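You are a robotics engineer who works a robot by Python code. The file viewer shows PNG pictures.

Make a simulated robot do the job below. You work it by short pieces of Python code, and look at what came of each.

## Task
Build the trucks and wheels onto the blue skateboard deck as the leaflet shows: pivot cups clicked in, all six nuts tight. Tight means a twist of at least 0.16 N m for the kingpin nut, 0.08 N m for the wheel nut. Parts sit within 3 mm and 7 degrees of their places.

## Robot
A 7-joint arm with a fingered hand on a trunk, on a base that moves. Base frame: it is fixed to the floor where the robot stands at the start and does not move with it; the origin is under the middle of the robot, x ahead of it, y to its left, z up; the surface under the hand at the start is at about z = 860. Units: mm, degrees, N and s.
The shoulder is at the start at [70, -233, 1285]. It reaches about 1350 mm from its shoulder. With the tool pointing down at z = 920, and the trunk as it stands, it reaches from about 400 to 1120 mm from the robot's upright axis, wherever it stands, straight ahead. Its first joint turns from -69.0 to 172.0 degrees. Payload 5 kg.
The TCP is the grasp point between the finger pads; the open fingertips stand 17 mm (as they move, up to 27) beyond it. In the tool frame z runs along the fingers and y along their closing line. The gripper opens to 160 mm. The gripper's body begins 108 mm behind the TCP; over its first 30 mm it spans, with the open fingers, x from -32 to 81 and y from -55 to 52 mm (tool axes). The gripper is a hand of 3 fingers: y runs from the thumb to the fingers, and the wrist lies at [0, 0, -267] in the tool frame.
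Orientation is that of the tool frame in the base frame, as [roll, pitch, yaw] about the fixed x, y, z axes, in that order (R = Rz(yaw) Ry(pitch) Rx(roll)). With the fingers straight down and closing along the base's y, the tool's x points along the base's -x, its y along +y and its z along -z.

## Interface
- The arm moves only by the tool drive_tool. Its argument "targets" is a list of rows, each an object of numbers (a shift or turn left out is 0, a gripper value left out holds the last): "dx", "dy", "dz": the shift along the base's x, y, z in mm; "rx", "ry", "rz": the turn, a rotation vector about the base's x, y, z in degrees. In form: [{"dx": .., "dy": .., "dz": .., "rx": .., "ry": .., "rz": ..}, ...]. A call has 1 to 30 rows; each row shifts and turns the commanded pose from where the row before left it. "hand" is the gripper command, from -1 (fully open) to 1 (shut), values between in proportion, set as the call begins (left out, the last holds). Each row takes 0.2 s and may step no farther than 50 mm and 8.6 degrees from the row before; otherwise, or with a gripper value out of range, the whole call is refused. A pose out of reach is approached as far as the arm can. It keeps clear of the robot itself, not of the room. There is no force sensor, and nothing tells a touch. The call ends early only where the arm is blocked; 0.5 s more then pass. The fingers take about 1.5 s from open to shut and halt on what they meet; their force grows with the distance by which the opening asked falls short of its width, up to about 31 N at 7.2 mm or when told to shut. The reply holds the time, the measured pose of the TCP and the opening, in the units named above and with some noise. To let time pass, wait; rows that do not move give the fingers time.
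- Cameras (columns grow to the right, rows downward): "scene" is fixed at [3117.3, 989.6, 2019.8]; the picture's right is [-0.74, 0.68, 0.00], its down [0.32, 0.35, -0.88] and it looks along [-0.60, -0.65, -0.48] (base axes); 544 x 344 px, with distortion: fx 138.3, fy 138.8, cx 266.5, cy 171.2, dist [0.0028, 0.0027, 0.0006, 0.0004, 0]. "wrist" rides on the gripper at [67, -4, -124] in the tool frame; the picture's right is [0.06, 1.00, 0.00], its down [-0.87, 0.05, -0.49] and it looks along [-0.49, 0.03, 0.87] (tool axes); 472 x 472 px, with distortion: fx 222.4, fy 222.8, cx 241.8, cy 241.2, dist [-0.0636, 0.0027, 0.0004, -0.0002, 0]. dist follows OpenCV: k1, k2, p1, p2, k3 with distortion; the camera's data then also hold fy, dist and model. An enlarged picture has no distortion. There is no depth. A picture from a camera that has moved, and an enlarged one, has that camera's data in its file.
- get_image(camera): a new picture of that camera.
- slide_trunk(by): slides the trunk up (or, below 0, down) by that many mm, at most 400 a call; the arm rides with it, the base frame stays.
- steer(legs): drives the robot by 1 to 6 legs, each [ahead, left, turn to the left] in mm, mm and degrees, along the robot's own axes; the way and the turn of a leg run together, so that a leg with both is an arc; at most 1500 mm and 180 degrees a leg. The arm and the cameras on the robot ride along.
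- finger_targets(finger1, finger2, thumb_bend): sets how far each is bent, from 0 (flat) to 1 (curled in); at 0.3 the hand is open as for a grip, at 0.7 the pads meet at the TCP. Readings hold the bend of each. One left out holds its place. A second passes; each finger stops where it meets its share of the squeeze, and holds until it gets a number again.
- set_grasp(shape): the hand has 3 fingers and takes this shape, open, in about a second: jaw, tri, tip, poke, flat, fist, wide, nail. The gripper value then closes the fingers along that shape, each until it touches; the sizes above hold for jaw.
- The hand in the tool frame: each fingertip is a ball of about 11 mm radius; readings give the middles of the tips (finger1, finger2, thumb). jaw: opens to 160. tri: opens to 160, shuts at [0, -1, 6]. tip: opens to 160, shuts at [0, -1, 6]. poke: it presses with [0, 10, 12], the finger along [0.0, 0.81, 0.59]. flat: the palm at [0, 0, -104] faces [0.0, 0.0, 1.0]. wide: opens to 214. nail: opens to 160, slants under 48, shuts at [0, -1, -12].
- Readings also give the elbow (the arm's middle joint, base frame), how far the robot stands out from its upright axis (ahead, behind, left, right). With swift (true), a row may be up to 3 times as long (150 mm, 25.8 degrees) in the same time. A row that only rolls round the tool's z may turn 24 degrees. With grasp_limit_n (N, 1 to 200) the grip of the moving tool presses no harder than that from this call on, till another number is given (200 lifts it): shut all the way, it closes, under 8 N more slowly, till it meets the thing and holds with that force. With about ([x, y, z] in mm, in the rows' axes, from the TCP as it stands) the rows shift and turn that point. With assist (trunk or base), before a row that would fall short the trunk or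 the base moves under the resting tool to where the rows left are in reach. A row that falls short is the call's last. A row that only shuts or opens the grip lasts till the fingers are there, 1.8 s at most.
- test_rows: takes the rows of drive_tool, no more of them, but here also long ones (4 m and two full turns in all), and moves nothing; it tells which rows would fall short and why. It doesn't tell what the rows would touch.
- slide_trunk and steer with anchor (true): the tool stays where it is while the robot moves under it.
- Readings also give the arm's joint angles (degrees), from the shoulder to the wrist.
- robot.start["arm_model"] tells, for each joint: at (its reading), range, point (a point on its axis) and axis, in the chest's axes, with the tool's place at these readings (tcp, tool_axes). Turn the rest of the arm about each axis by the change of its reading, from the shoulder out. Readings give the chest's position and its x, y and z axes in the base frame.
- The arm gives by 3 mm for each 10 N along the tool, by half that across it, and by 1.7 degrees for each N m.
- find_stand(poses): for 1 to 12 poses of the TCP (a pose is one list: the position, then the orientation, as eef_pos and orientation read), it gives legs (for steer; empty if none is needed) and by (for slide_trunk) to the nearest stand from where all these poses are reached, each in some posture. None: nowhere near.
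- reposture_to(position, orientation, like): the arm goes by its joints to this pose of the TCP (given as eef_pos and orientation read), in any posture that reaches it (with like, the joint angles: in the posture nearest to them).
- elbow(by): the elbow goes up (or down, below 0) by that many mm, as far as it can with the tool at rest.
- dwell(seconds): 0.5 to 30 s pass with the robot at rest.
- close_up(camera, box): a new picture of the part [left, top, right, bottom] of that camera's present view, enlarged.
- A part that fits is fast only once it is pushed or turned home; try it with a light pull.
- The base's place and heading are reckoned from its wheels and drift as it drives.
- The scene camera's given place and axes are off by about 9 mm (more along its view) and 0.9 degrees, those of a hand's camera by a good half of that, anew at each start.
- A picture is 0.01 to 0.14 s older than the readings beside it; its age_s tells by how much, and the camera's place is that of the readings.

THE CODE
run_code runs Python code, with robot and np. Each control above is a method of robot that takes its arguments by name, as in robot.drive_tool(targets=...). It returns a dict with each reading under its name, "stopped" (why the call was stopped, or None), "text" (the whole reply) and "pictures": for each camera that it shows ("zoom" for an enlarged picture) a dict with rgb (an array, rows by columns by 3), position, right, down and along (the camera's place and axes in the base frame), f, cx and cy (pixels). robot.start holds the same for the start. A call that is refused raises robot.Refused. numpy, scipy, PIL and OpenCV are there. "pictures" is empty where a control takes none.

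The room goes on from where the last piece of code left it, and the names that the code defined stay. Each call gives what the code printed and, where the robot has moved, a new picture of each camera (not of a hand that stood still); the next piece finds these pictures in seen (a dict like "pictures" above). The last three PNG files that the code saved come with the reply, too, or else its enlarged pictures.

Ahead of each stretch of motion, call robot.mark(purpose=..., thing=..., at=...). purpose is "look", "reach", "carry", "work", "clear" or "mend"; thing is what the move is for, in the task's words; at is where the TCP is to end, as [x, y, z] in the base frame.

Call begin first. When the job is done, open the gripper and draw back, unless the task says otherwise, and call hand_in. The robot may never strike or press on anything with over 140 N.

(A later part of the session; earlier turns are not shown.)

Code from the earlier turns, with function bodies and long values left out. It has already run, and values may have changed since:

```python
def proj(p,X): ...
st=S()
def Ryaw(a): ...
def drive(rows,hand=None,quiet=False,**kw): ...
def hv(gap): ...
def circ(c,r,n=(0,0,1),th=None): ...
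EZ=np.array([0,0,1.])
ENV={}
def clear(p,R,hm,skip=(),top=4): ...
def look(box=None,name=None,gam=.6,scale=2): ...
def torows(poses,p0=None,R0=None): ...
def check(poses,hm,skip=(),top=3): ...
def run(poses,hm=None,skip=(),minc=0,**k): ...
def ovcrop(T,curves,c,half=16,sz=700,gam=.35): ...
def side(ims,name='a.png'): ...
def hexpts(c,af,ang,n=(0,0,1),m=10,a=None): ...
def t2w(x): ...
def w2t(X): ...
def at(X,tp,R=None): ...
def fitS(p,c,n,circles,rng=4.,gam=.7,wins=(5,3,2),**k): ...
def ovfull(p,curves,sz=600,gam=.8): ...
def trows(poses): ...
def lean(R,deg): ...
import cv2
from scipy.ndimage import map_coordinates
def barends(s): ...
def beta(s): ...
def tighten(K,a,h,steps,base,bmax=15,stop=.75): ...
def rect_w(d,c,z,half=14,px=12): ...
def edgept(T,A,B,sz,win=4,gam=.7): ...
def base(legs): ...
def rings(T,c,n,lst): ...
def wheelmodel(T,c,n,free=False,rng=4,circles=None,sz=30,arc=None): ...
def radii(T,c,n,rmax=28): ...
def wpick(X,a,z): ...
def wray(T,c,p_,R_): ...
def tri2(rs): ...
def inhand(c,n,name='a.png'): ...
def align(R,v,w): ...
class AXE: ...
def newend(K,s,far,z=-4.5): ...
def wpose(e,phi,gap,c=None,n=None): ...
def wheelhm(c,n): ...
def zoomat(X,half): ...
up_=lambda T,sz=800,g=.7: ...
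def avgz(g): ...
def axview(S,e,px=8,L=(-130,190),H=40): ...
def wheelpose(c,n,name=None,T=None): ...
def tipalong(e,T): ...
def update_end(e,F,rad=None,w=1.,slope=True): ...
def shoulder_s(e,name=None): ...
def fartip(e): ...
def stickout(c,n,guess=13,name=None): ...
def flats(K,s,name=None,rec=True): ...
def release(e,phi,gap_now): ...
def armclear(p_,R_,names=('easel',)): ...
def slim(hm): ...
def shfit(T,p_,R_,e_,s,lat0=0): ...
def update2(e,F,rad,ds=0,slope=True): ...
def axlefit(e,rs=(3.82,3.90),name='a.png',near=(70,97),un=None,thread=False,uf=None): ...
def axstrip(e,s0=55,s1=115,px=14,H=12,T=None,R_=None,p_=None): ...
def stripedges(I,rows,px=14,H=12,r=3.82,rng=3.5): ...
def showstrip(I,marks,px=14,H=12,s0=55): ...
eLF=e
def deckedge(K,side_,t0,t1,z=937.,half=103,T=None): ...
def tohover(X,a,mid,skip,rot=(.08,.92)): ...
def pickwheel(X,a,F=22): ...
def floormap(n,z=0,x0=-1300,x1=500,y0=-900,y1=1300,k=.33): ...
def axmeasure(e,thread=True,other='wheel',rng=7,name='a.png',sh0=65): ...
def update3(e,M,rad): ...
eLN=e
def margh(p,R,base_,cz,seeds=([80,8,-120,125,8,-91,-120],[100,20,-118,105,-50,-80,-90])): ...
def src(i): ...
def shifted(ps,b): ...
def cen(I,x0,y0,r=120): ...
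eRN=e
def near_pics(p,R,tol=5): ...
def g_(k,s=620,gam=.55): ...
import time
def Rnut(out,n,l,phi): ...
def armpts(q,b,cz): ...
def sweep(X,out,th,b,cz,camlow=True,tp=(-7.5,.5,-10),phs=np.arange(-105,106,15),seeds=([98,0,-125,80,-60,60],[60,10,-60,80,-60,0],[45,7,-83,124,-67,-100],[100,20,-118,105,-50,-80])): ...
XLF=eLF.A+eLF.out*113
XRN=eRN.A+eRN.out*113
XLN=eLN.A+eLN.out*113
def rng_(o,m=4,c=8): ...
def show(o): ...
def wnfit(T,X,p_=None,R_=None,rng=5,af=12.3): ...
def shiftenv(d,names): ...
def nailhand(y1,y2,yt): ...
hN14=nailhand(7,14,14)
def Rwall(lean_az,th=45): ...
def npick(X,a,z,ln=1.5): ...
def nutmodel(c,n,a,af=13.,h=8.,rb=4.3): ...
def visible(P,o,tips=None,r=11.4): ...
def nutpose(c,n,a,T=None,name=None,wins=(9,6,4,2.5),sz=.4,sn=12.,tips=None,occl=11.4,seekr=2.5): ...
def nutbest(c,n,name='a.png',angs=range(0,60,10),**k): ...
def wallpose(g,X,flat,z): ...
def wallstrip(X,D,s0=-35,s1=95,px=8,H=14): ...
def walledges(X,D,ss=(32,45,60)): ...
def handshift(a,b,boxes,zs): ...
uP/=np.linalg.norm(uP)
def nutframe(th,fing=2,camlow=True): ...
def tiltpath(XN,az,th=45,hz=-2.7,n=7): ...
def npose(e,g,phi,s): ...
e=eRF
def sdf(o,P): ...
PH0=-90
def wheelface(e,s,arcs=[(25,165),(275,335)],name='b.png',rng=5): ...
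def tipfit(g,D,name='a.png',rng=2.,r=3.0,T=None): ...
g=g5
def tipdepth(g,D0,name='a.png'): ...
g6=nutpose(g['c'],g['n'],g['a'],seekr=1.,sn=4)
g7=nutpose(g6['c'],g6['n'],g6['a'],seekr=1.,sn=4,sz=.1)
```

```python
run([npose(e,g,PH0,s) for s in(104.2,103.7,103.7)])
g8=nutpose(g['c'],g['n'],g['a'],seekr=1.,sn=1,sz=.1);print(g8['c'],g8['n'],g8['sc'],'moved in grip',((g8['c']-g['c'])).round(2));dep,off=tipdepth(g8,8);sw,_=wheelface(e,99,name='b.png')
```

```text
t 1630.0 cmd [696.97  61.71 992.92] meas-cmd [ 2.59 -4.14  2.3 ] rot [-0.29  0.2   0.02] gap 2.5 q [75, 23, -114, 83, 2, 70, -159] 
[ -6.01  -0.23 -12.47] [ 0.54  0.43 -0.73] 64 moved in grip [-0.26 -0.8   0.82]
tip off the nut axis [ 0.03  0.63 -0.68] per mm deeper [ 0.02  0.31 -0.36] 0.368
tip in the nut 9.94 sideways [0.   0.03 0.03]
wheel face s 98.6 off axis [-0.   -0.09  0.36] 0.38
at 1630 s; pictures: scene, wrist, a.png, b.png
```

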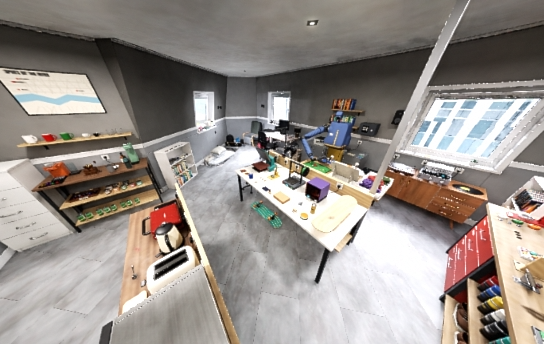

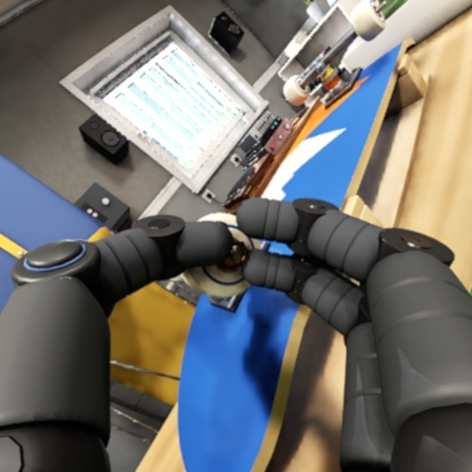

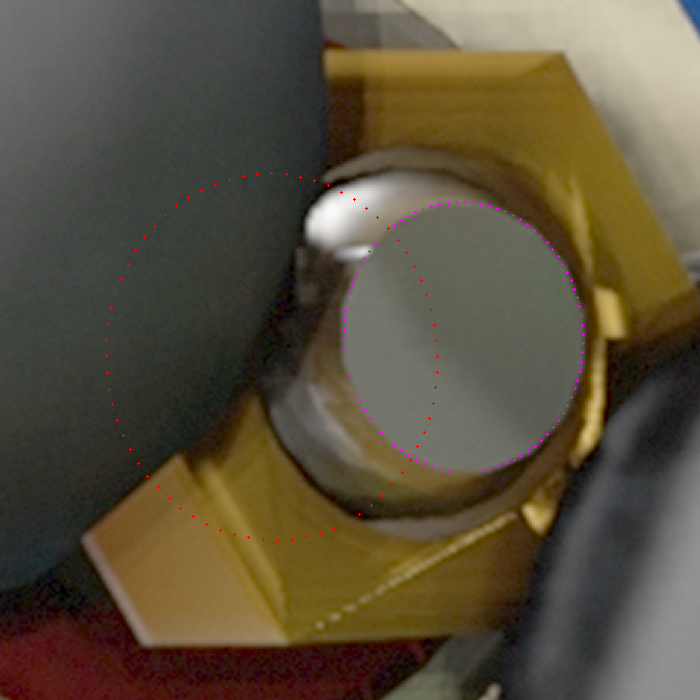

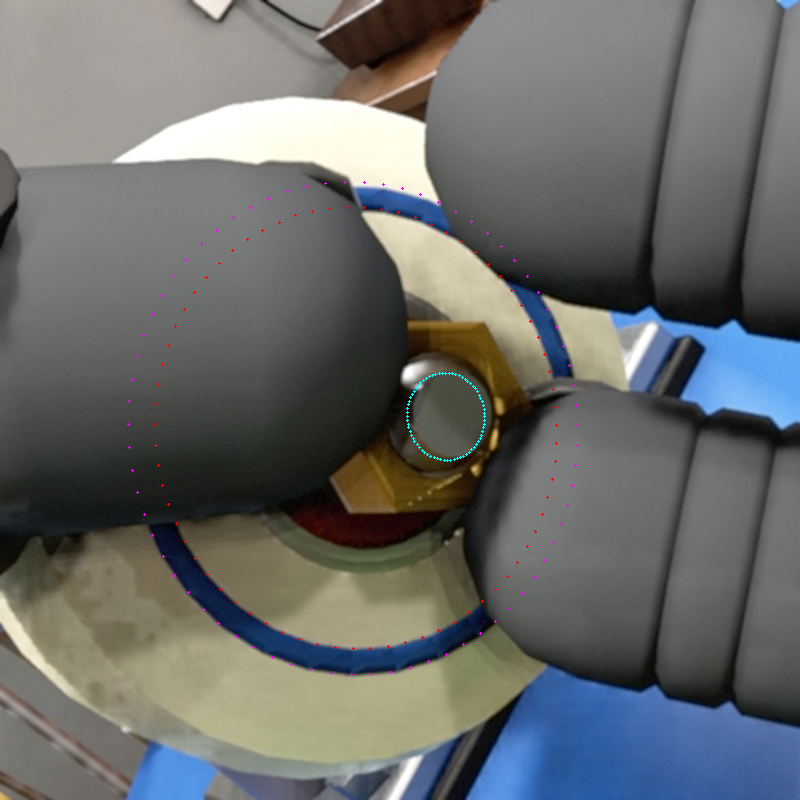

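```python
g=g8;e.A=t2w(g['c']-8*g['n'])-e.out*(111.5-9.7)+0;s_=111.5-9.7;print(e.A,npose(e,g,PH0,s_)[0]-st.p)
robot.mark(purpose='work',thing='wheel nut',at=list(map(float,npose(e,g,10,s_)[0])))
ps=[npose(e,g,ph,s_-.3*(ph+90)/100) for ph in(-87,-81,-73,-65,-57,-49,-41,-33,-25,-17,-9,-1,6,10,10)]
r=run(ps);print(r['fingertips'],r['elbow'])
g9=nutpose(g['c'],g['n'],g['a'],seekr=2.,sn=2,sz=.1);print(g9['c'],g9['n'],g9['sc'],'moved in grip',((g9['c']-g['c'])).round(2),'turned in grip',round(np.degrees(np.arcsin(np.cross(g['a'],g9['a'])@g['n'])),1));dep,off=tipdepth(g9,9.5)
```

```text
[592.23  55.35 990.69] [-0.12  0.03 -0.  ]
t 1633.2 cmd [695.76  51.13 976.81] meas-cmd [ 2.91 -1.83  3.3 ] rot [-0.14 -0.08 -0.5 ] gap 0.3 q [105, -12, -142, 76, -44, 73, -122] 
[[14.3, 6.6, -12.8], [-15.1, 14.2, -10.6], [0.0, -14.1, -13.0]] [687.8, -195.8, 1535.4]
[ -5.88  -0.   -11.85] [ 0.56  0.41 -0.72] 68 moved in grip [0.13 0.23 0.62] turned in grip 8.5
tip off the nut axis [-0.01 -0.28 -0.1 ] per mm deeper [-0.02 -0.38 -0.25] 0.294
tip in the nut 10.14 sideways [ 0.   -0.04  0.06]
at 1633 s; pictures: scene, wrist, a.png
```

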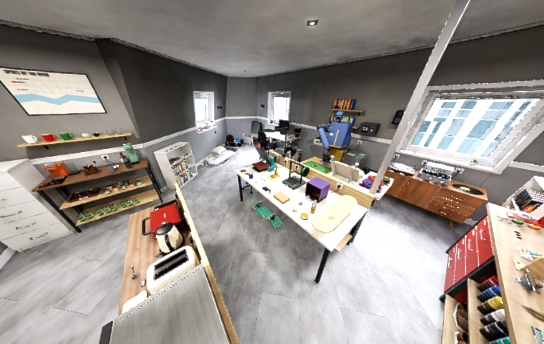

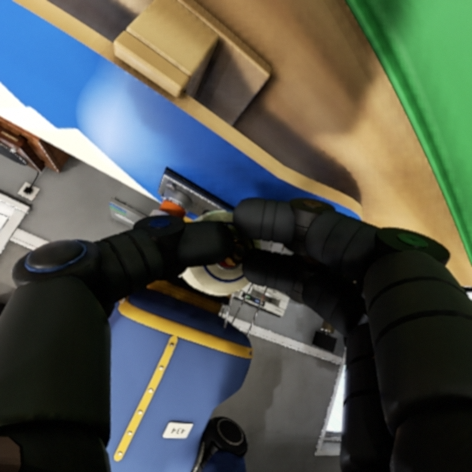

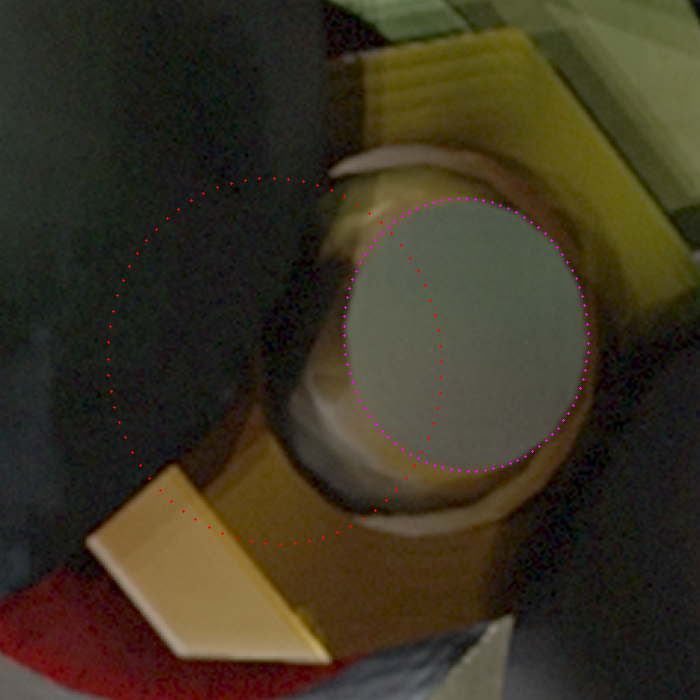

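```python
run([npose(e,g,10,s) for s in(102.5,103.6,103.6)]);print(st.last['fingertips'])
g10=nutpose(g9['c'],g9['n'],g9['a'],seekr=2.,sn=2,sz=.1);print(g10['c'],g10['sc'],'moved in grip',((g10['c']-g9['c'])).round(2),'along the axis',round((g10['c']-g9['c'])@g9['n'],2));dep,off=tipdepth(g10,9.5)
```

```text
t 1633.8 cmd [697.86  51.02 976.78] meas-cmd [ 0.97 -1.36  2.9 ] rot [-0.23  0.15 -0.1 ] gap 0.4 q [105, -13, -142, 76, -44, 74, -122] 
[[14.3, 6.6, -12.8], [-15.1, 14.2, -10.6], [0.1, -14.5, -11.4]]
[ -5.97  -0.34 -11.78] 62 moved in grip [-0.09 -0.33  0.07] along the axis -0.24
tip off the nut axis [-0.01 -0.19 -0.07] per mm deeper [-0.03 -0.4  -0.25] 0.307
tip in the nut 9.91 sideways [-0.   -0.02  0.03]
at 1634 s; pictures: scene, wrist, a.png
```

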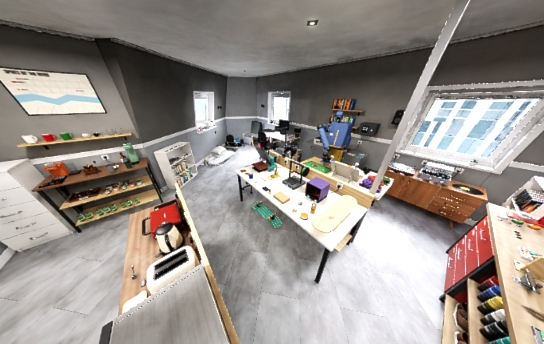

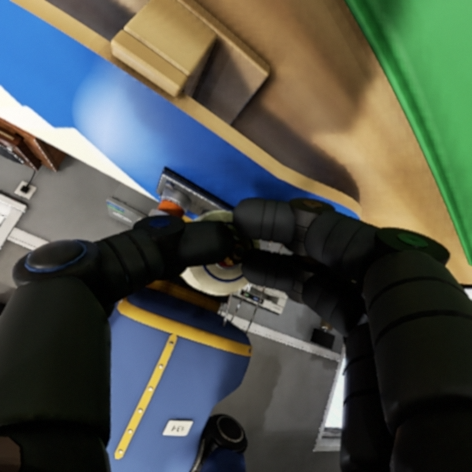

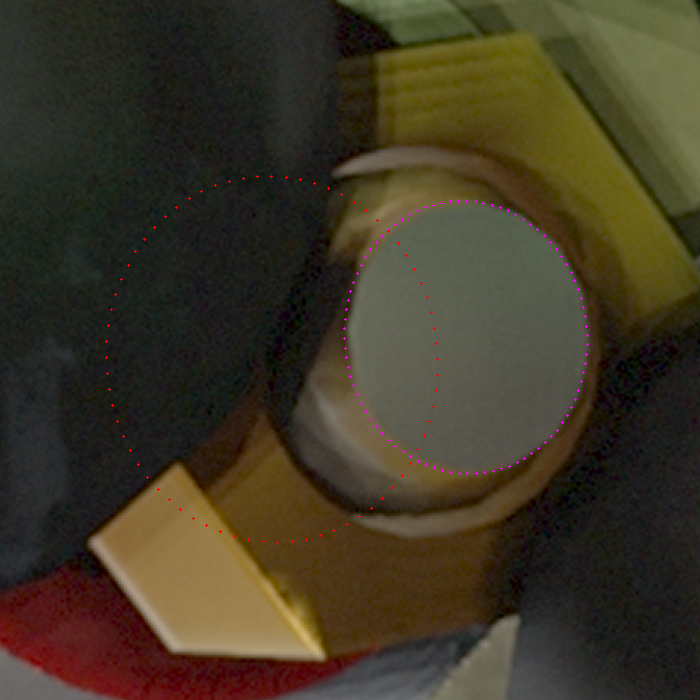

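```python
robot.mark(purpose='work',thing='wheel nut',at=list(map(float,st.p+e.out*7)))
drive(torows([npose(e,g,10,s) for s in(103.6,105.5,108,110,110)]),hand=hv(44),quiet=True);look();print(st.last['fingertips'],st.last['clock'])
def endfit(e,dep,name='a.png',hexa=True,rng=4,arcs=None):
    """axle end seen from outside: wheel rings, the axle's end face and the nut; gives the tip's place and how deep it is in the nut"""
    d=st.R.inv().apply(e.out);T=zoomat(e.A+e.out*101,42);o=np.array(T['position']);tips=st.last['fingertips'];c0=w2t(e.A+e.out*97)
    def arcs_(c):
        th=np.linspace(0,2*np.pi,72,endpoint=False);P=circ(c,17.5,d,th);m=visible(P,o,r=13.5);uv=proj(T,P)-proj(T,c);an=np.degrees(np.arctan2(uv[:,1],uv[:,0]));return [((a-2.6)%360,(a+2.6)%360) for a in an[m]]
    A_=arcs or arcs_(c0);f=fitS(T,c0,d,[(18.45,0,A_,0),(16.55,0,A_,0)],rng=rng,free=False,sz=30,wins=(6,3,2,1.5))
    T2=zoomat(t2w(f['c']+11*d),16);t=fitS(T2,f['c']+14.5*d,d,[(3.0,0,None,0)],rng=1.6,free=False,sz=.001,wins=(5,3,2));v=t['c']-o;tip=o+v*((f['c']+14.5*d-o)@d)/(v@d);X=t2w(tip)
    best=None
    if hexa:
        a0=np.cross(d,st.R.inv().apply(EZ));a0/=np.linalg.norm(a0);G=cv2.GaussianBlur((T2['rgb']/255.)**.6,(0,0),1.2)
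        for dp in np.arange(max(7,dep-3),min(15.6,dep+4),.1):
            for an in range(0,60,2):
                P,N=hexpts(tip+(8-dp)*d,13,an,d,a=a0);m=visible(P,o);sm=lambda k:np.array([map_coordinates(G[:,:,j],proj(T2,P[m]+k*N[m])[:,::-1].T,order=1,mode='nearest') for j in range(3)])
                sc_=np.mean(np.linalg.norm(sm(.1)-sm(-.1),axis=0)**.5)
                if best is None or sc_>best[0]: best=(sc_,dp,an,proj(T2,P))
    dA=X-(e.A+e.out*111.5);print('tip off model: along %.2f'%(dA@e.out),'across',(dA-e.out*(dA@e.out)).round(2),'wheel off tip',(t2w(f['c'])+14.5*e.out-X).round(2),'res',round(f['res'],2),round(t['res'],2),'| nut depth, flats',best and (round(best[1],1),best[2]))
    if name: side([ovfull(T,f['curves'],600,.6),ovcrop(T2,t['curves']+([best[3]] if best else []),tip-4*d,11,600,.5)],name)
    return X,(best[1:3] if best else None)
X_,nd=endfit(e,10)
```

```text
[[15.3, 32.0, -12.1], [-14.5, 32.5, -11.6], [0.3, -34.0, -13.3]] 1635.9
tip off model: along -0.44 across [ 0.03  0.55 -0.2 ] wheel off tip [ 0.    0.25 -0.74] res 0.42 0.39 | nut depth, flats (np.float64(10.2), 4)
at 1636 s; pictures: scene, wrist, a.png
```

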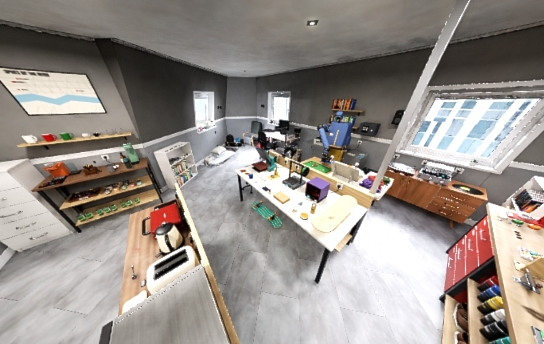

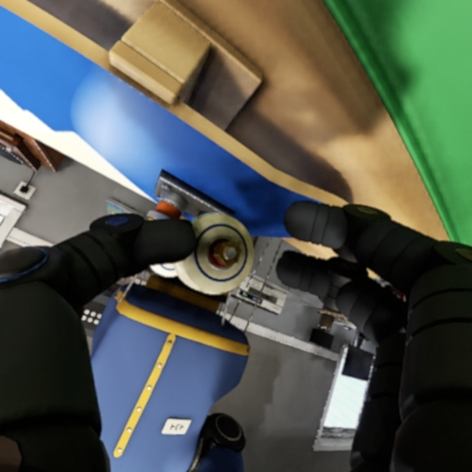

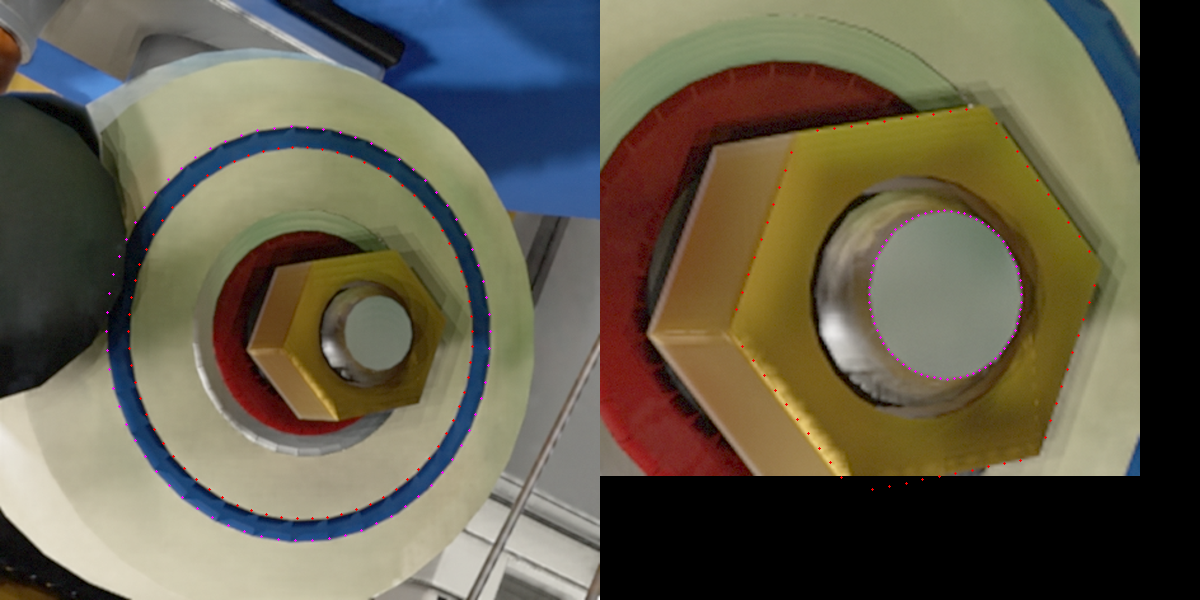

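```python
e.A=X_-e.out*111.5;tpF=np.array([-15,32.3,-11.6]);hN44=nailhand(32,32,34)
def rubframe(e):
    u=st.R.apply(uP);u-=e.out*(u@e.out);u/=np.linalg.norm(u);return u,np.cross(e.out,u)
def rubpose(e,psi,R_,s=108.9):
    u,w=rubframe(e);t=np.radians(psi);return (at(e.A+e.out*s+R_*(np.cos(t)*u+np.sin(t)*w),tpF),st.R)
def rubpath(e,n,R_=16.,s=108.9,a0=112,a1=0,first=True):
    ps=[]
    for i in range(n):
        if not(first and i==0): ps+=[rubpose(e,a1+25,22.5,s),rubpose(e,(a0+a1)/2+15,23,s)]
        ps+=[rubpose(e,a0+6,21,s)]+[rubpose(e,p,R_,s) for p in np.linspace(a0,a1,6)]+[rubpose(e,a1-4,21,s)]
    return ps
u_,w_=rubframe(e);print('camera side',w_@st.R.apply([1,0,0]),'finger now',(t2w(tpF)-e.A)@np.c_[e.out,u_,w_])
pre=[rubpose(e,25,28,119),rubpose(e,70,25,116),rubpose(e,110,23,110.5)];ps=pre+rubpath(e,2)
print(check(ps,hN44,['haxleR'],4),trows(ps)[:100])
nutc=('cap',e.A+e.out*103,e.A+e.out*103.1,7.5)
for psi in(125,112,90,45,0,-15,-30):
    p_,R_=rubpose(e,psi,16);P=R_.apply(hN44[1][:,:3])+p_-e.A;a=P@e.out;rr=np.linalg.norm(P-a[:,None]*e.out,axis=1);nl=np.array(hN44[0])=='nail';print(psi,[(round(x,1),round(y,1)) for x,y in zip(a[nl][3:6],rr[nl][3:6])])
```

```text
camera side 0.6680340468824656 finger now [127.04  32.88   4.4 ]
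[(-0.2, 'wheelRF', 'nail', 0), (10.9, 'deck', 'nail', 12), (25.6, 'brack', 'nail', 2), (31.0, 'hmidR', 'nail', 11)] every row is in reach
fingertips at the last pose, as now bent (base frame): [[719.0, 41.0, 972.0], 
125 [(np.float64(95.1), np.float64(17.1)), (np.float64(98.6), np.float64(22.6)), (np.float64(102.1), np.float64(28.0))]
112 [(np.float64(95.1), np.float64(16.8)), (np.float64(98.6), np.float64(22.2)), (np.float64(102.1), np.float64(27.6))]
90 [(np.float64(95.1), np.float64(16.2)), (np.float64(98.6), np.float64(21.1)), (np.float64(102.1), np.float64(26.2))]
45 [(np.float64(95.1), np.float64(15.0)), (np.float64(98.6), np.float64(17.0)), (np.float64(102.1), np.float64(20.3))]
0 [(np.float64(95.1), np.float64(14.4)), (np.float64(98.6), np.float64(11.9)), (np.float64(102.1), np.float64(11.7))]
-15 [(np.float64(95.1), np.float64(14.4)), (np.float64(98.6), np.float64(10.5)), (np.float64(102.1), np.float64(8.5))]
-30 [(np.float64(95.1), np.float64(14.6)), (np.float64(98.6), np.float64(9.6)), (np.float64(102.1), np.float64(5.6))]
at 1636 s; pictures: scene, wrist
```

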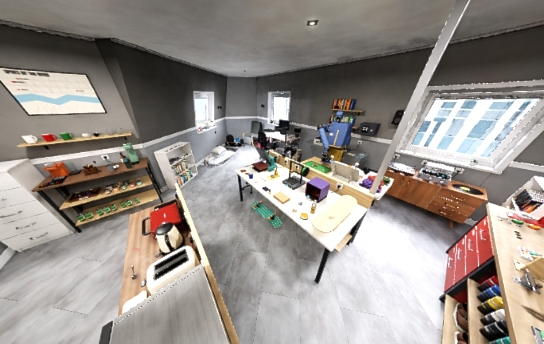

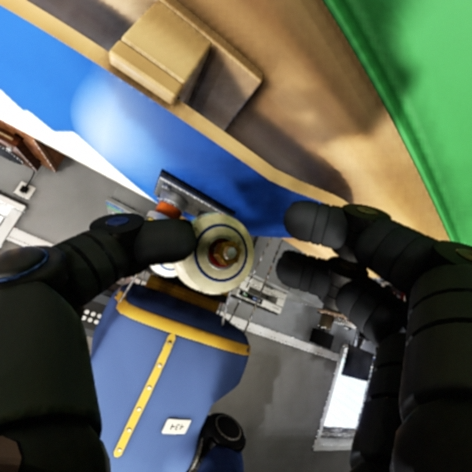

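```python
def setwheel(e): ENV['wheel'+e.s+('F' if e.far else 'N')]=('wheel',e.A+e.out*81,e.out)
setwheel(e)
def rubR(dep,s): so=111.5-dep+8;h=max(0,s-so);return 6.5+np.sqrt(9.9**2-h*h)
def rubpath(e,deps,s=110.6,a0=112,a1=-4,first=True):
    ps=[]
    for i,dp in enumerate(deps):
        R_=rubR(dp,s)
        if not(first and i==0): ps+=[rubpose(e,a1+28,23,s+.5),rubpose(e,(a0+a1)/2+18,23.5,s+.5)]
        ps+=[rubpose(e,a0+6,21,s)]+[rubpose(e,p,R_,s) for p in np.linspace(a0,a1,6)]+[rubpose(e,a1-4,21,s)]
    return ps
pre=[rubpose(e,20,29,127),rubpose(e,60,26,122),rubpose(e,108,23.5,113)];ps=pre+rubpath(e,[10.5,11.4])
print(check(pre,hN44,['haxleR'],3),check(ps,hN44,['haxleR'],2))
robot.mark(purpose='work',thing='wheel nut',at=list(map(float,ps[-1][0])))
r=run(ps+[ps[-1]],hN44,['haxleR'],minc=-1.5);print(r['fingertips'])
import inspect as _i;exec(_i.getsource(endfit).replace("11*d),16)","9*d),21)"));X_,nd=endfit(e,12)
```

```text
[(1.5, 'wheelRF', 'nail', 2), (14.0, 'deck', 'nail', 2), (25.5, 'brack', 'nail', 2)] [(-0.9, 'wheelRF', 'nail', 3), (12.5, 'deck', 'nail', 12)]
clear [(-0.9, 'wheelRF', 'nail', 3), (12.5, 'deck', 'nail', 12), (25.5, 'brack', 'nail', 2)] 22
t 1640.6 cmd [688.59  63.59 984.3 ] meas-cmd [ 3.71 -1.99  1.92] rot [-0.13 -0.02  0.09] gap 41.8 q [106, -13, -141, 77, -42, 74, -120] 
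[[15.3, 32.0, -12.1], [-14.5, 32.5, -11.6], [0.3, -34.0, -13.3]]
tip off model: along 0.19 across [ 0.01  0.3  -0.14] wheel off tip [-0.    0.15 -0.71] res 0.48 0.71 | nut depth, flats (np.float64(10.2), 4)
at 1641 s; pictures: scene, wrist, a.png
```

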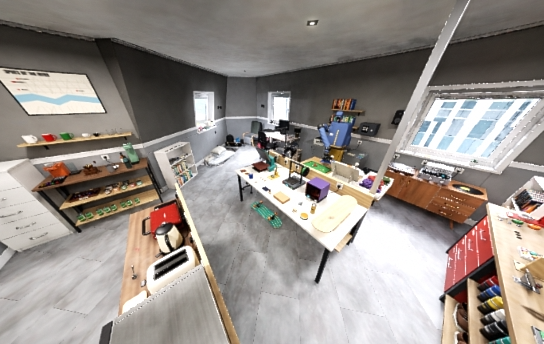

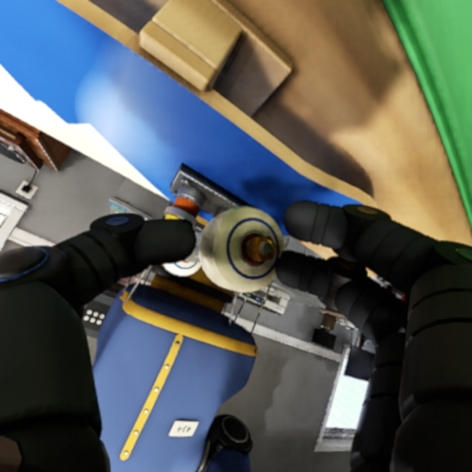

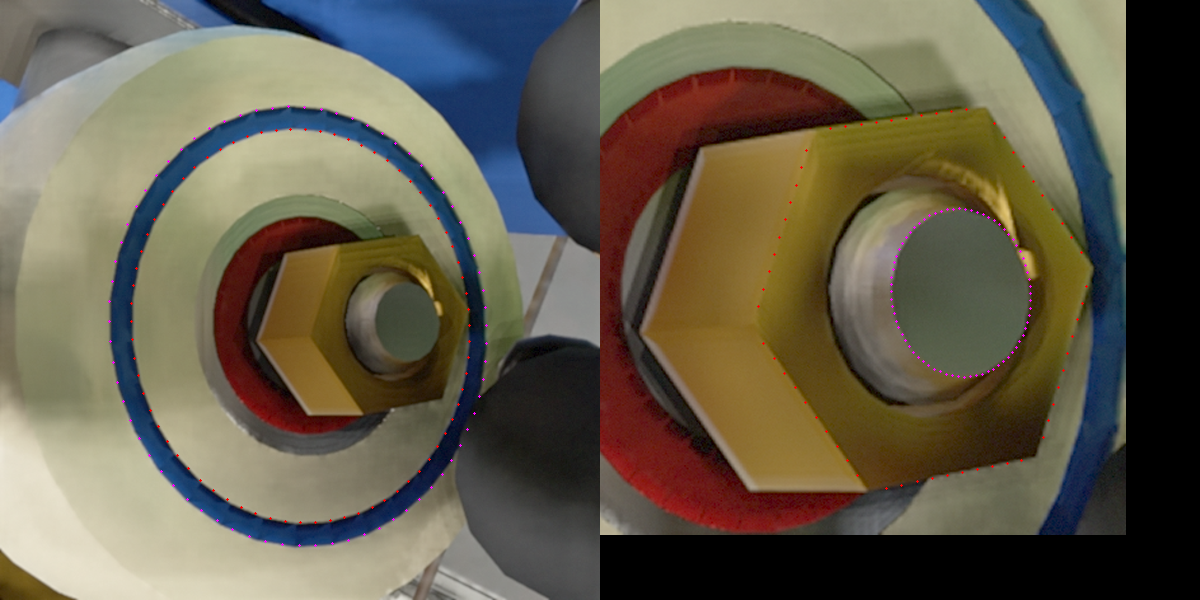

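```python
e.A=X_-e.out*111.5;s=110.6
ps=[rubpose(e,24,23,111),rubpose(e,72,23.5,111),rubpose(e,118,21,s)]+[rubpose(e,p,15.1,s) for p in(112,95,78,61,44,27,27)]
r=run(ps,hand=hv(44),grasp_limit_n=200);print(r['fingertips'])
X2_,nd=endfit(e,11)
```

```text
t 1642.8 cmd [689.07  71.26 974.42] meas-cmd [ 2.   -1.03  2.85] rot [-0.05 -0.02  0.05] gap 42.8 q [104, -14, -141, 75, -44, 73, -122] 
[[15.3, 32.0, -12.1], [-15.0, 34.5, -12.0], [0.3, -34.0, -13.3]]
tip off model: along -0.85 across [-0.04 -0.98  0.8 ] wheel off tip [-0.    0.16 -0.73] res 0.53 0.84 | nut depth, flats (np.float64(10.2), 46)
at 1643 s; pictures: scene, wrist, a.png
```

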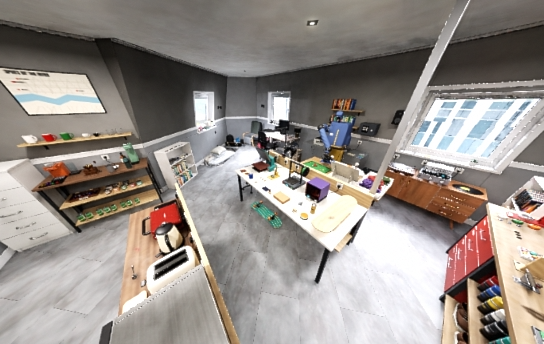

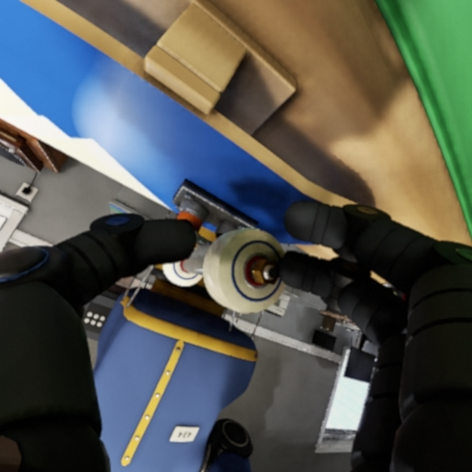

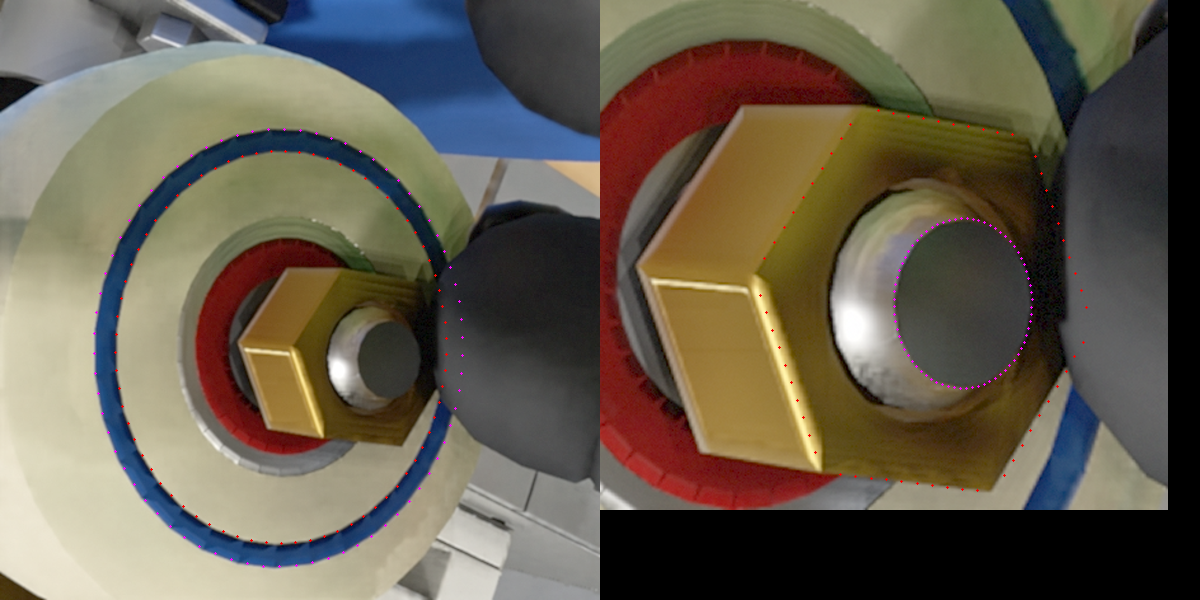

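```python
for p in(14,1):
    run([rubpose(e,p,15.1,s)]*2);print(st.last['fingertips'][1]);X2_,nd=endfit(e,11,name='a.png' if p==14 else 'b.png')
```

```text
t 1643.6 cmd [689.04  70.05 977.61] meas-cmd [ 1.74 -1.86  2.37] rot [-0.12  0.    0.09] gap 42.9 q [105, -14, -141, 76, -44, 73, -122] 
[-15.2, 32.9, -12.1]
tip off model: along -0.29 across [-0.   -0.12  0.49] wheel off tip [-0.    0.14 -0.78] res 0.45 0.63 | nut depth, flats (np.float64(10.2), 44)
t 1644.3 cmd [689.06  69.58 981.  ] meas-cmd [ 3.44 -2.31  3.13] rot [-0.13 -0.07  0.05] gap 42.6 q [105, -13, -141, 76, -44, 74, -122] 
[-15.2, 32.9, -12.1]
tip off model: along -0.42 across [0.03 0.4  0.51] wheel off tip [ 0.    0.2  -0.76] res 0.46 0.63 | nut depth, flats (np.float64(10.2), 46)
at 1644 s; pictures: scene, wrist, a.png, b.png
```

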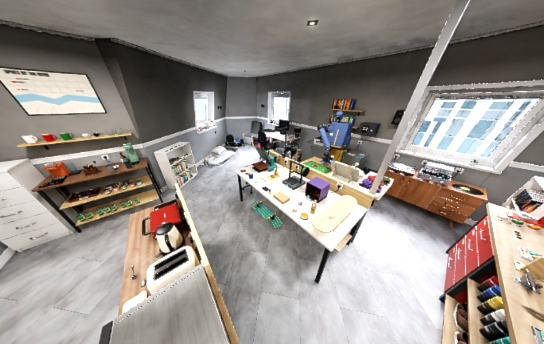

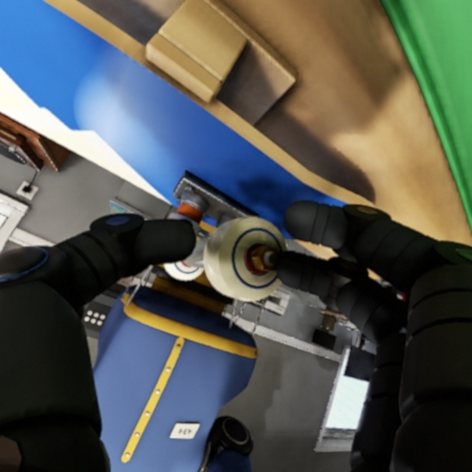

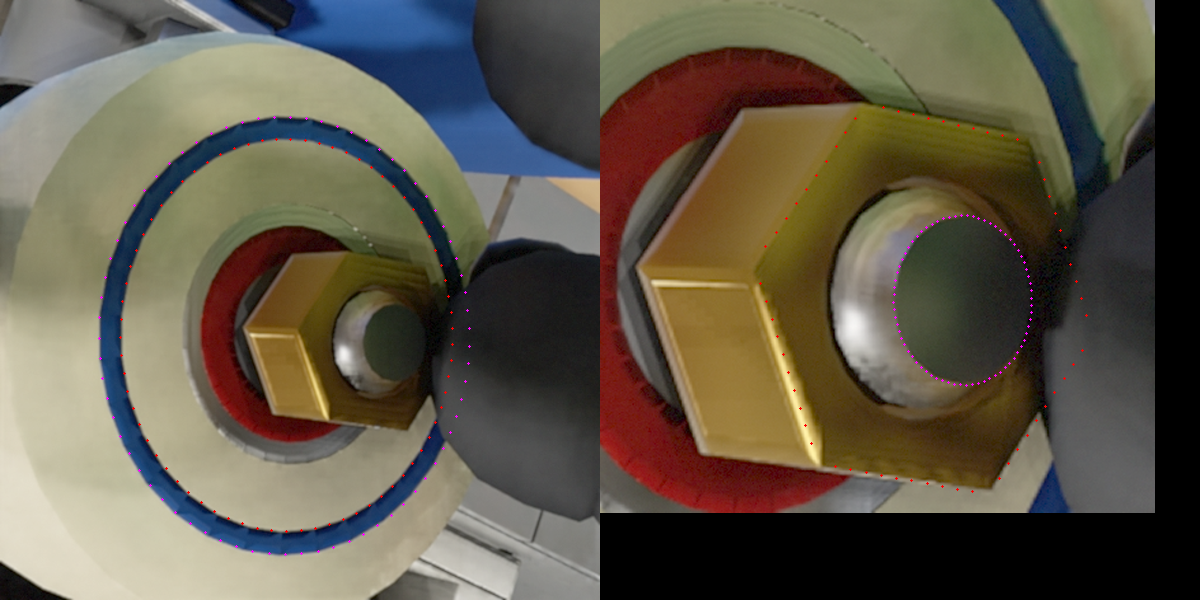

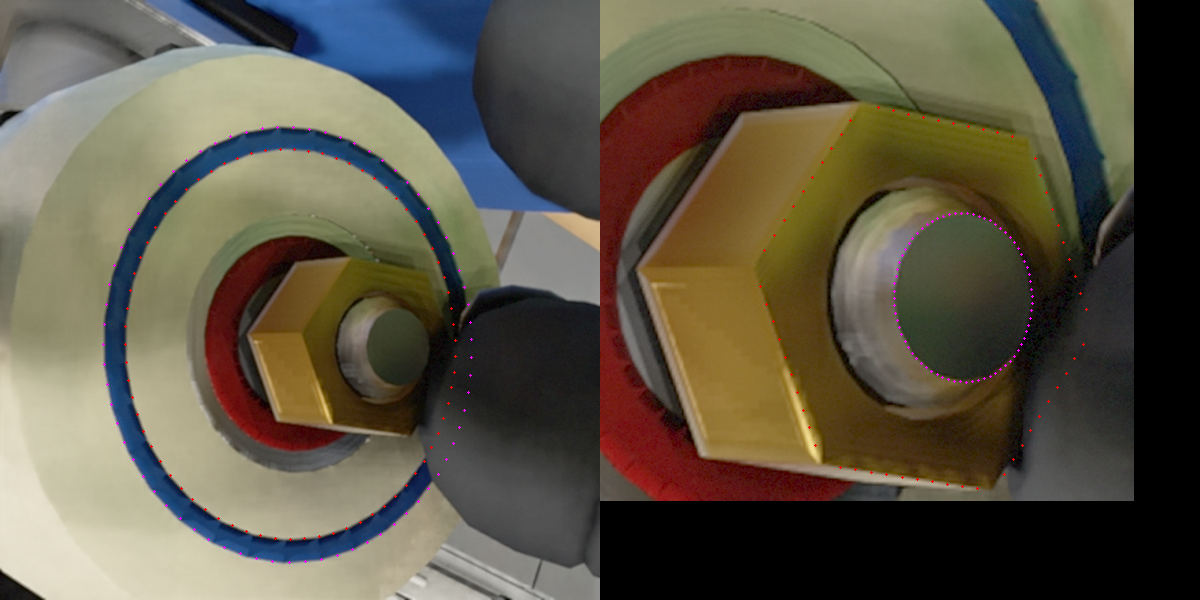

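```python
LL=[l for l in st.log if 1432<l[2]['clock']<1470]
for l in LL: print(l[2]['clock'],l[0].round(0),l[2]['fingertips'][2],[k[:-5]+k[-4:-3] for n,k,f in near_pics(l[0],l[1],4) if n>3900][:7])
```

```text
1433.9 [828. -88. 950.] [0.7, -22.1, -13.1] ['4251_r', '4253z', '4254_r', '4255z']
1437.5 [822. -93. 885.] [0.3, -32.1, 3.7] ['4258_r', '4259z', '4260_r', '4261z', '4431_r', '4432_r']
1439.0 [822. -93. 885.] [0.1, -20.0, 5.1] ['4258_r', '4259z', '4260_r', '4261z', '4431_r', '4432_r']
1439.9 [822. -93. 905.] [-0.1, -19.7, 4.1] []
1444.4 [ 591.   85. 1073.] [-0.1, -19.7, 4.1] ['4270_r', '4271z', '4272_r', '4273z', '4281z', '4282z', '4283z']
1446.0 [ 589.   87. 1073.] [-0.1, -19.7, 4.1] ['4291_r', '4292z', '4299_r']
1447.4 [ 587.   87. 1051.] [-0.1, -19.7, 4.1] []
1448.3 [ 587.   87. 1047.] [-0.1, -19.7, 4.1] []
1448.9 [ 587.   87. 1047.] [0.0, -19.6, 5.0] []
1449.5 [ 586.   87. 1047.] [0.0, -19.6, 5.0] []
1450.1 [ 586.   87. 1047.] [-0.2, -20.9, 4.9] []
1450.8 [ 585.   87. 1047.] [-0.2, -20.9, 4.9] []
1451.4 [ 585.   87. 1047.] [-0.2, -20.9, 4.9] ['4371_r', '4372z']
1451.9 [ 584.   88. 1047.] [-0.2, -20.9, 4.9] []
1452.5 [ 584.   88. 1047.] [-0.3, -21.7, 6.4] []
1453.1 [ 583.   88. 1047.] [-1.1, -21.1, 5.6] []
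1453.8 [ 584.   88. 1047.] [-0.5, -20.5, 5.4] ['4361_r', '4362z', '4368_r', '4369z']
1454.5 [ 584.   88. 1047.] [-0.3, -19.5, 3.8] ['4357_r', '4358z', '4359_r', '4371_r', '4372z']
1456.1 [ 584.   88. 1078.] [-0.3, -19.5, 3.8] ['4375_r', '4376z', '4377z', '4378_r']
1459.2 [ 607.  456. 1073.] [-0.3, -19.5, 3.8] []
1460.2 [ 607.  452. 1057.] [-0.3, -19.5, 3.8] ['4388_r', '4389z', '4390_r']
1462.2 [ 607.  453. 1051.] [-0.3, -19.5, 3.8] []
1462.9 [ 607.  453. 1046.] [-0.3, -19.5, 3.8] ['4399_r']
1463.7 [ 607.  452. 1046.] [0.0, -20.2, 5.0] ['4401_r', '4402z']
1464.5 [ 606.  452. 1046.] [-0.3, -22.4, 5.8] []
1465.1 [ 605.  452. 1046.] [-0.3, -22.4, 5.8] []
1465.7 [ 604.  451. 1046.] [-0.3, -22.4, 5.8] []
1466.3 [ 605.  452. 1046.] [0.0, -21.1, 5.2] []
1467.1 [ 606.  452. 1046.] [-0.4, -18.8, 4.4] []
1468.5 [ 606.  452. 1077.] [-0.4, -18.8, 4.4] []
at 1644 s; pictures: none, as the robot has not moved
```

```python
side([g_('4251_wrist',800,.7),g_('4270_wrist',800,.7)],'a.png');side([g_('4253_zoom',800,.7),g_('4389_zoom',800,.7)],'b.png');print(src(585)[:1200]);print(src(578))
```

```text
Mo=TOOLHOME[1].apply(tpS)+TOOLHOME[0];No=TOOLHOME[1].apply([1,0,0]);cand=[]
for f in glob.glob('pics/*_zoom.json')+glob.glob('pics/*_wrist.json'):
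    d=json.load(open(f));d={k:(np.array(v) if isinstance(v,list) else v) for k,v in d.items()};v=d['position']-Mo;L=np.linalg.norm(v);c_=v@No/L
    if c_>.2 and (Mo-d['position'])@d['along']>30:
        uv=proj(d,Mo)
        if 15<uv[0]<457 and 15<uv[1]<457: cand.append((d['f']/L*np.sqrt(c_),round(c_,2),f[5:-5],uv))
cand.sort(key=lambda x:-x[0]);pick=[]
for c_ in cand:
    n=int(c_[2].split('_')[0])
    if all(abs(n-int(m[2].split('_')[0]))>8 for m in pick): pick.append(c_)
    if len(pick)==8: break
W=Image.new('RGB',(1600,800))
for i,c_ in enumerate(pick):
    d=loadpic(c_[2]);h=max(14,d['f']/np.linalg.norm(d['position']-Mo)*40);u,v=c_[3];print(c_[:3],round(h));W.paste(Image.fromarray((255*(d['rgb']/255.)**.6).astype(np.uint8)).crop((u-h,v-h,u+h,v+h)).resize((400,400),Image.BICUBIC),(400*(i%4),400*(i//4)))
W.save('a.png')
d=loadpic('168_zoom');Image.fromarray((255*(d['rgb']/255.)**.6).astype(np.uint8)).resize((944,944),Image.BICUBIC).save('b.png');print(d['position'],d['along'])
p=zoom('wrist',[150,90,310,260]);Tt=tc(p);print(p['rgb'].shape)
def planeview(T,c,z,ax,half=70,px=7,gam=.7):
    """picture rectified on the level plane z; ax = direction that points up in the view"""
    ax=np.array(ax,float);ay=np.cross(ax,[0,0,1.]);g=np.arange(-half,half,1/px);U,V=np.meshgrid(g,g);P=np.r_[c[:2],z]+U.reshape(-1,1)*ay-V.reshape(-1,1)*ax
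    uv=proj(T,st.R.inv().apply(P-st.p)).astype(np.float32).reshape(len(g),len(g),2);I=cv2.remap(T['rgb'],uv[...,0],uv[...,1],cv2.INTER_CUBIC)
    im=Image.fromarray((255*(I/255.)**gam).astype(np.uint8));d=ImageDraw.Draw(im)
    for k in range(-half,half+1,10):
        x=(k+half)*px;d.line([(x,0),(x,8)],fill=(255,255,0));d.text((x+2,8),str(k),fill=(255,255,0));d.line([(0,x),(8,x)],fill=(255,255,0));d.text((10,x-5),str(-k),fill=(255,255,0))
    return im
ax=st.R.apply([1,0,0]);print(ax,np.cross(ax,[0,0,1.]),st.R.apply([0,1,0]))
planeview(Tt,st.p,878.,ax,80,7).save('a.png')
at 1644 s; pictures: a.png, b.png
```

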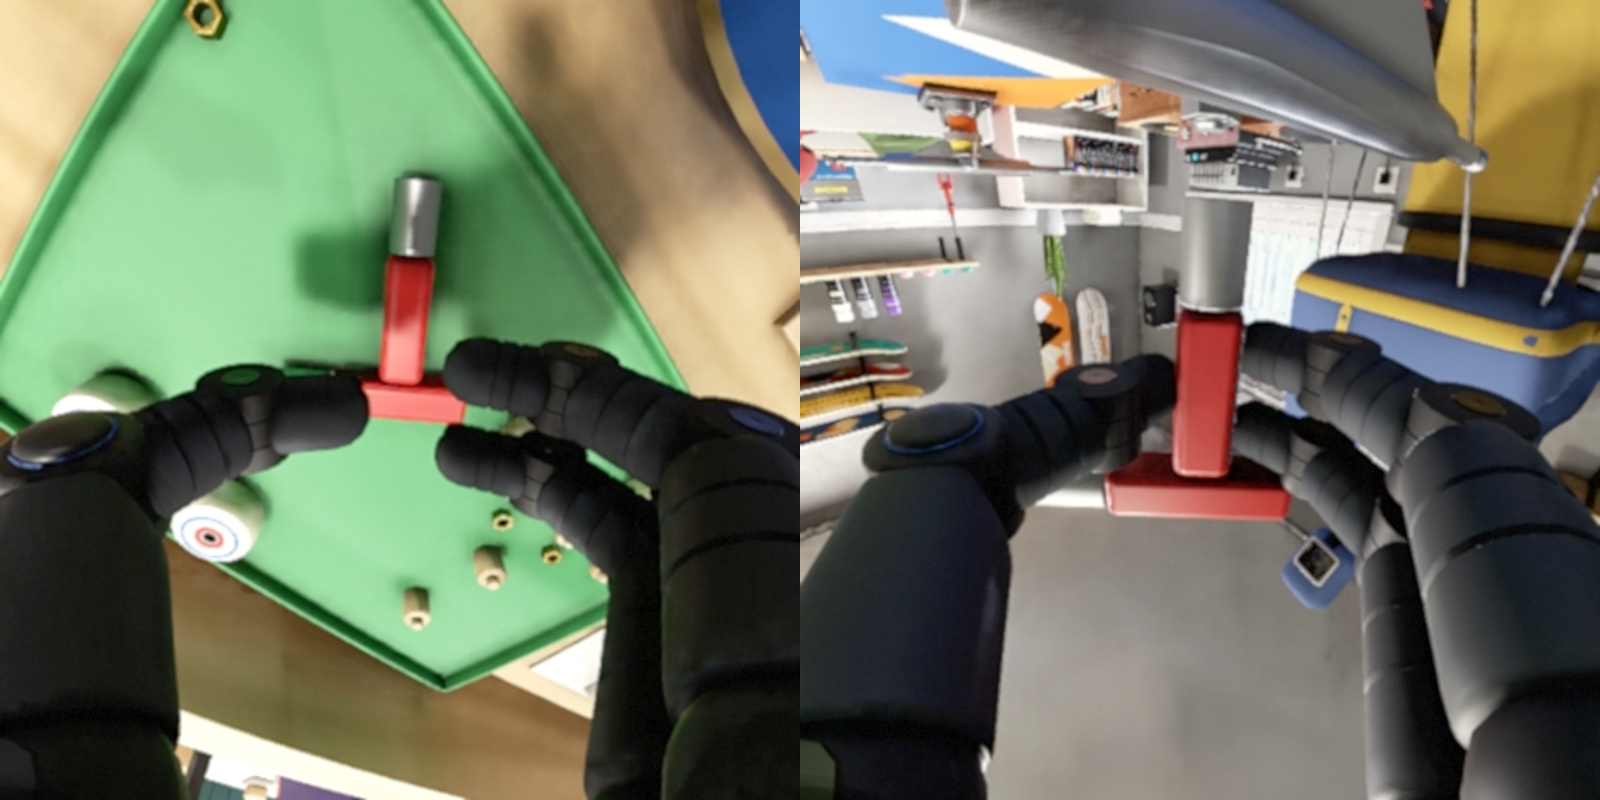

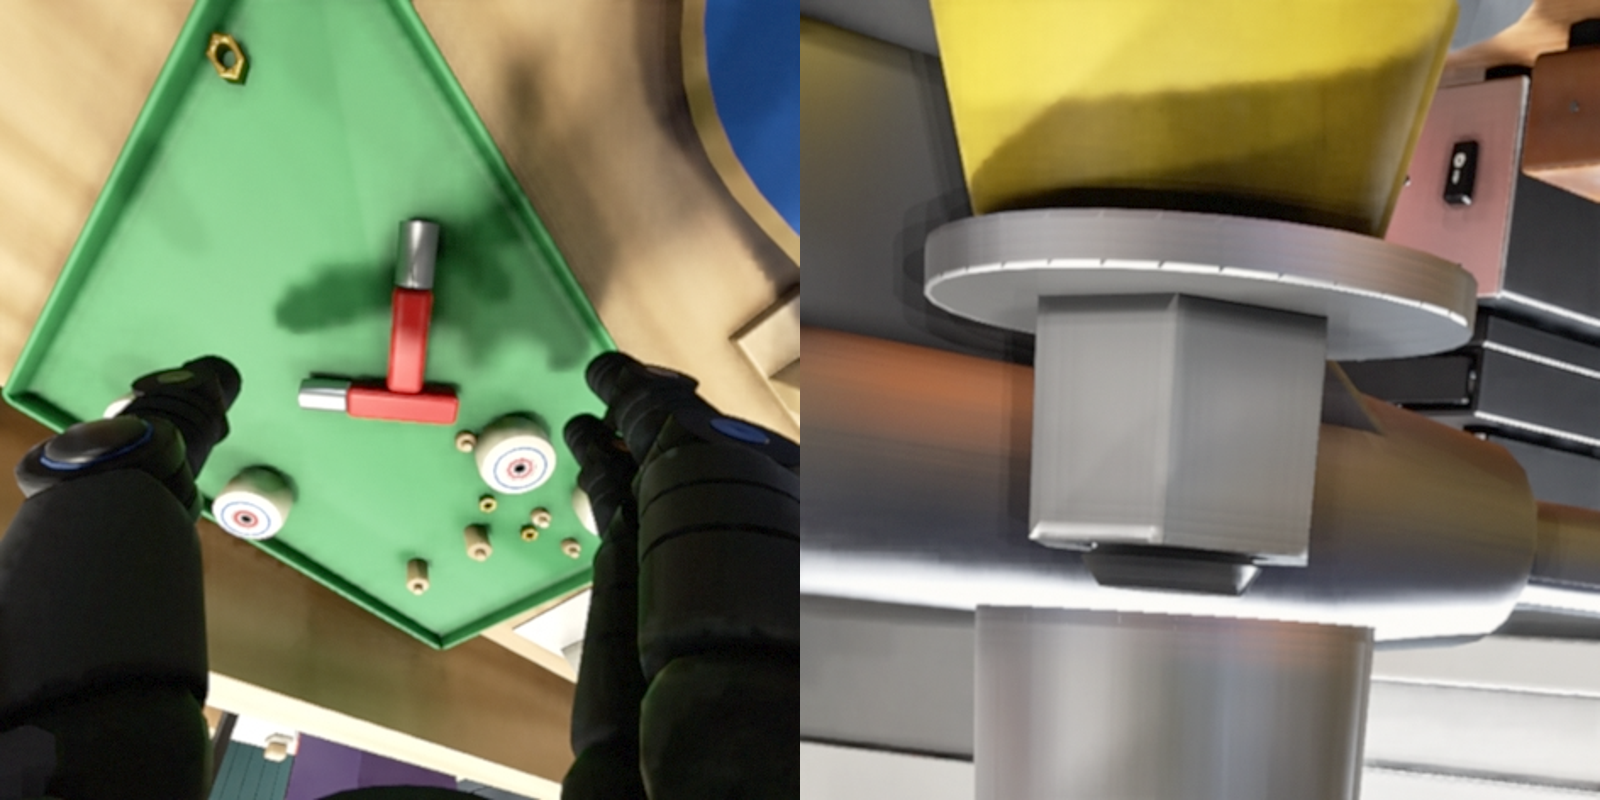

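```python
eRF=e;ENDS={'RF':e}
hN18=nailhand(19,19,20)
def npick2(X,a,z,f=2,ln=1.5): R_=lean(Ryaw(a),ln);return (at(np.r_[X[:2],z],(-7.5 if f==2 else 7.5,-.3,-1.7),R_),R_)
def pickopts(nme,an,top=6,X=None):
    X=np.r_[ENV[nme][1],0] if X is None else X;out=[]
    for f,off,ds in((2,63,(-12,-8,-4,0,3)),(1,117,(-3,0,4,8,12))):
        for a0 in (an-off)%60+np.arange(0,360,60):
            out.append(max((min(clear(*npick2(X,a0+d,866.3,f),h,[nme,'floor','bench'],1)[0][:2] for h in(hN18,hN14)),f,round(a0+d),d) for d in ds))
    return sorted(out,reverse=True)[:top]
print(pickopts('wnutD',1.3))
t0=time.time()
sd=([98,0,-125,80,-60,60],[60,10,-60,80,-60,0],[45,7,-83,124,-67,-100])
for b in([-40,250,0],[30,250,0]):
    print('LF',b,rng_(sweep(XLF,eLF.out,43,b,1416,phs=np.arange(-75,16,15),seeds=sd),3))
    print('LN',b,rng_(sweep(XLN,eLN.out,43,b,1416,phs=np.arange(15,136,15),seeds=sd),3))
print('RN',rng_(sweep(XRN,eRN.out,43,[30,-200,0],1416,phs=np.arange(15,136,15),seeds=sd),3),time.time()-t0)
```

```text
[((-0.4, 'peg3'), 1, 316, 12), ((-3.0, 'peg3'), 1, 128, 4), ((-3.9, 'peg3'), 2, 358, 0), ((-6.3, 'peg3'), 2, 166, -12), ((-6.4, 'peg4s'), 1, 8, 4), ((-6.7, 'peg4s'), 1, 192, 8)]
LF [-40, 250, 0] [(-75, 22, -115), (-60, 18, -123), (-45, 13, -123), (-30, 6, -117)]
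LN [-40, 250, 0] [(15, 13, -3), (30, 17, 35), (45, 16, 96), (60, 12, 136), (75, 20, -36), (90, 24, -24), (105, 29, -12), (120, 35, -1), (135, 33, 10)]
LF [30, 250, 0] [(-75, 23, -131), (-60, 23, -134), (-45, 21, -134), (-30, 16, -131), (-15, 7, -122)]
LN [30, 250, 0] [(15, 6, 3), (30, 13, 35), (45, 13, 81), (60, 10, 119), (75, 17, -45), (90, 21, -30), (105, 26, -18), (120, 32, -6), (135, 34, 5)]
RN [(15, 3, 3), (30, 11, 33), (45, 14, 74), (60, 9, 111), (75, 17, -50), (90, 22, -34), (105, 27, -21), (120, 33, -9), (135, 31, 3)] 12.949451208114624
at 1644 s; pictures: none, as the robot has not moved
```

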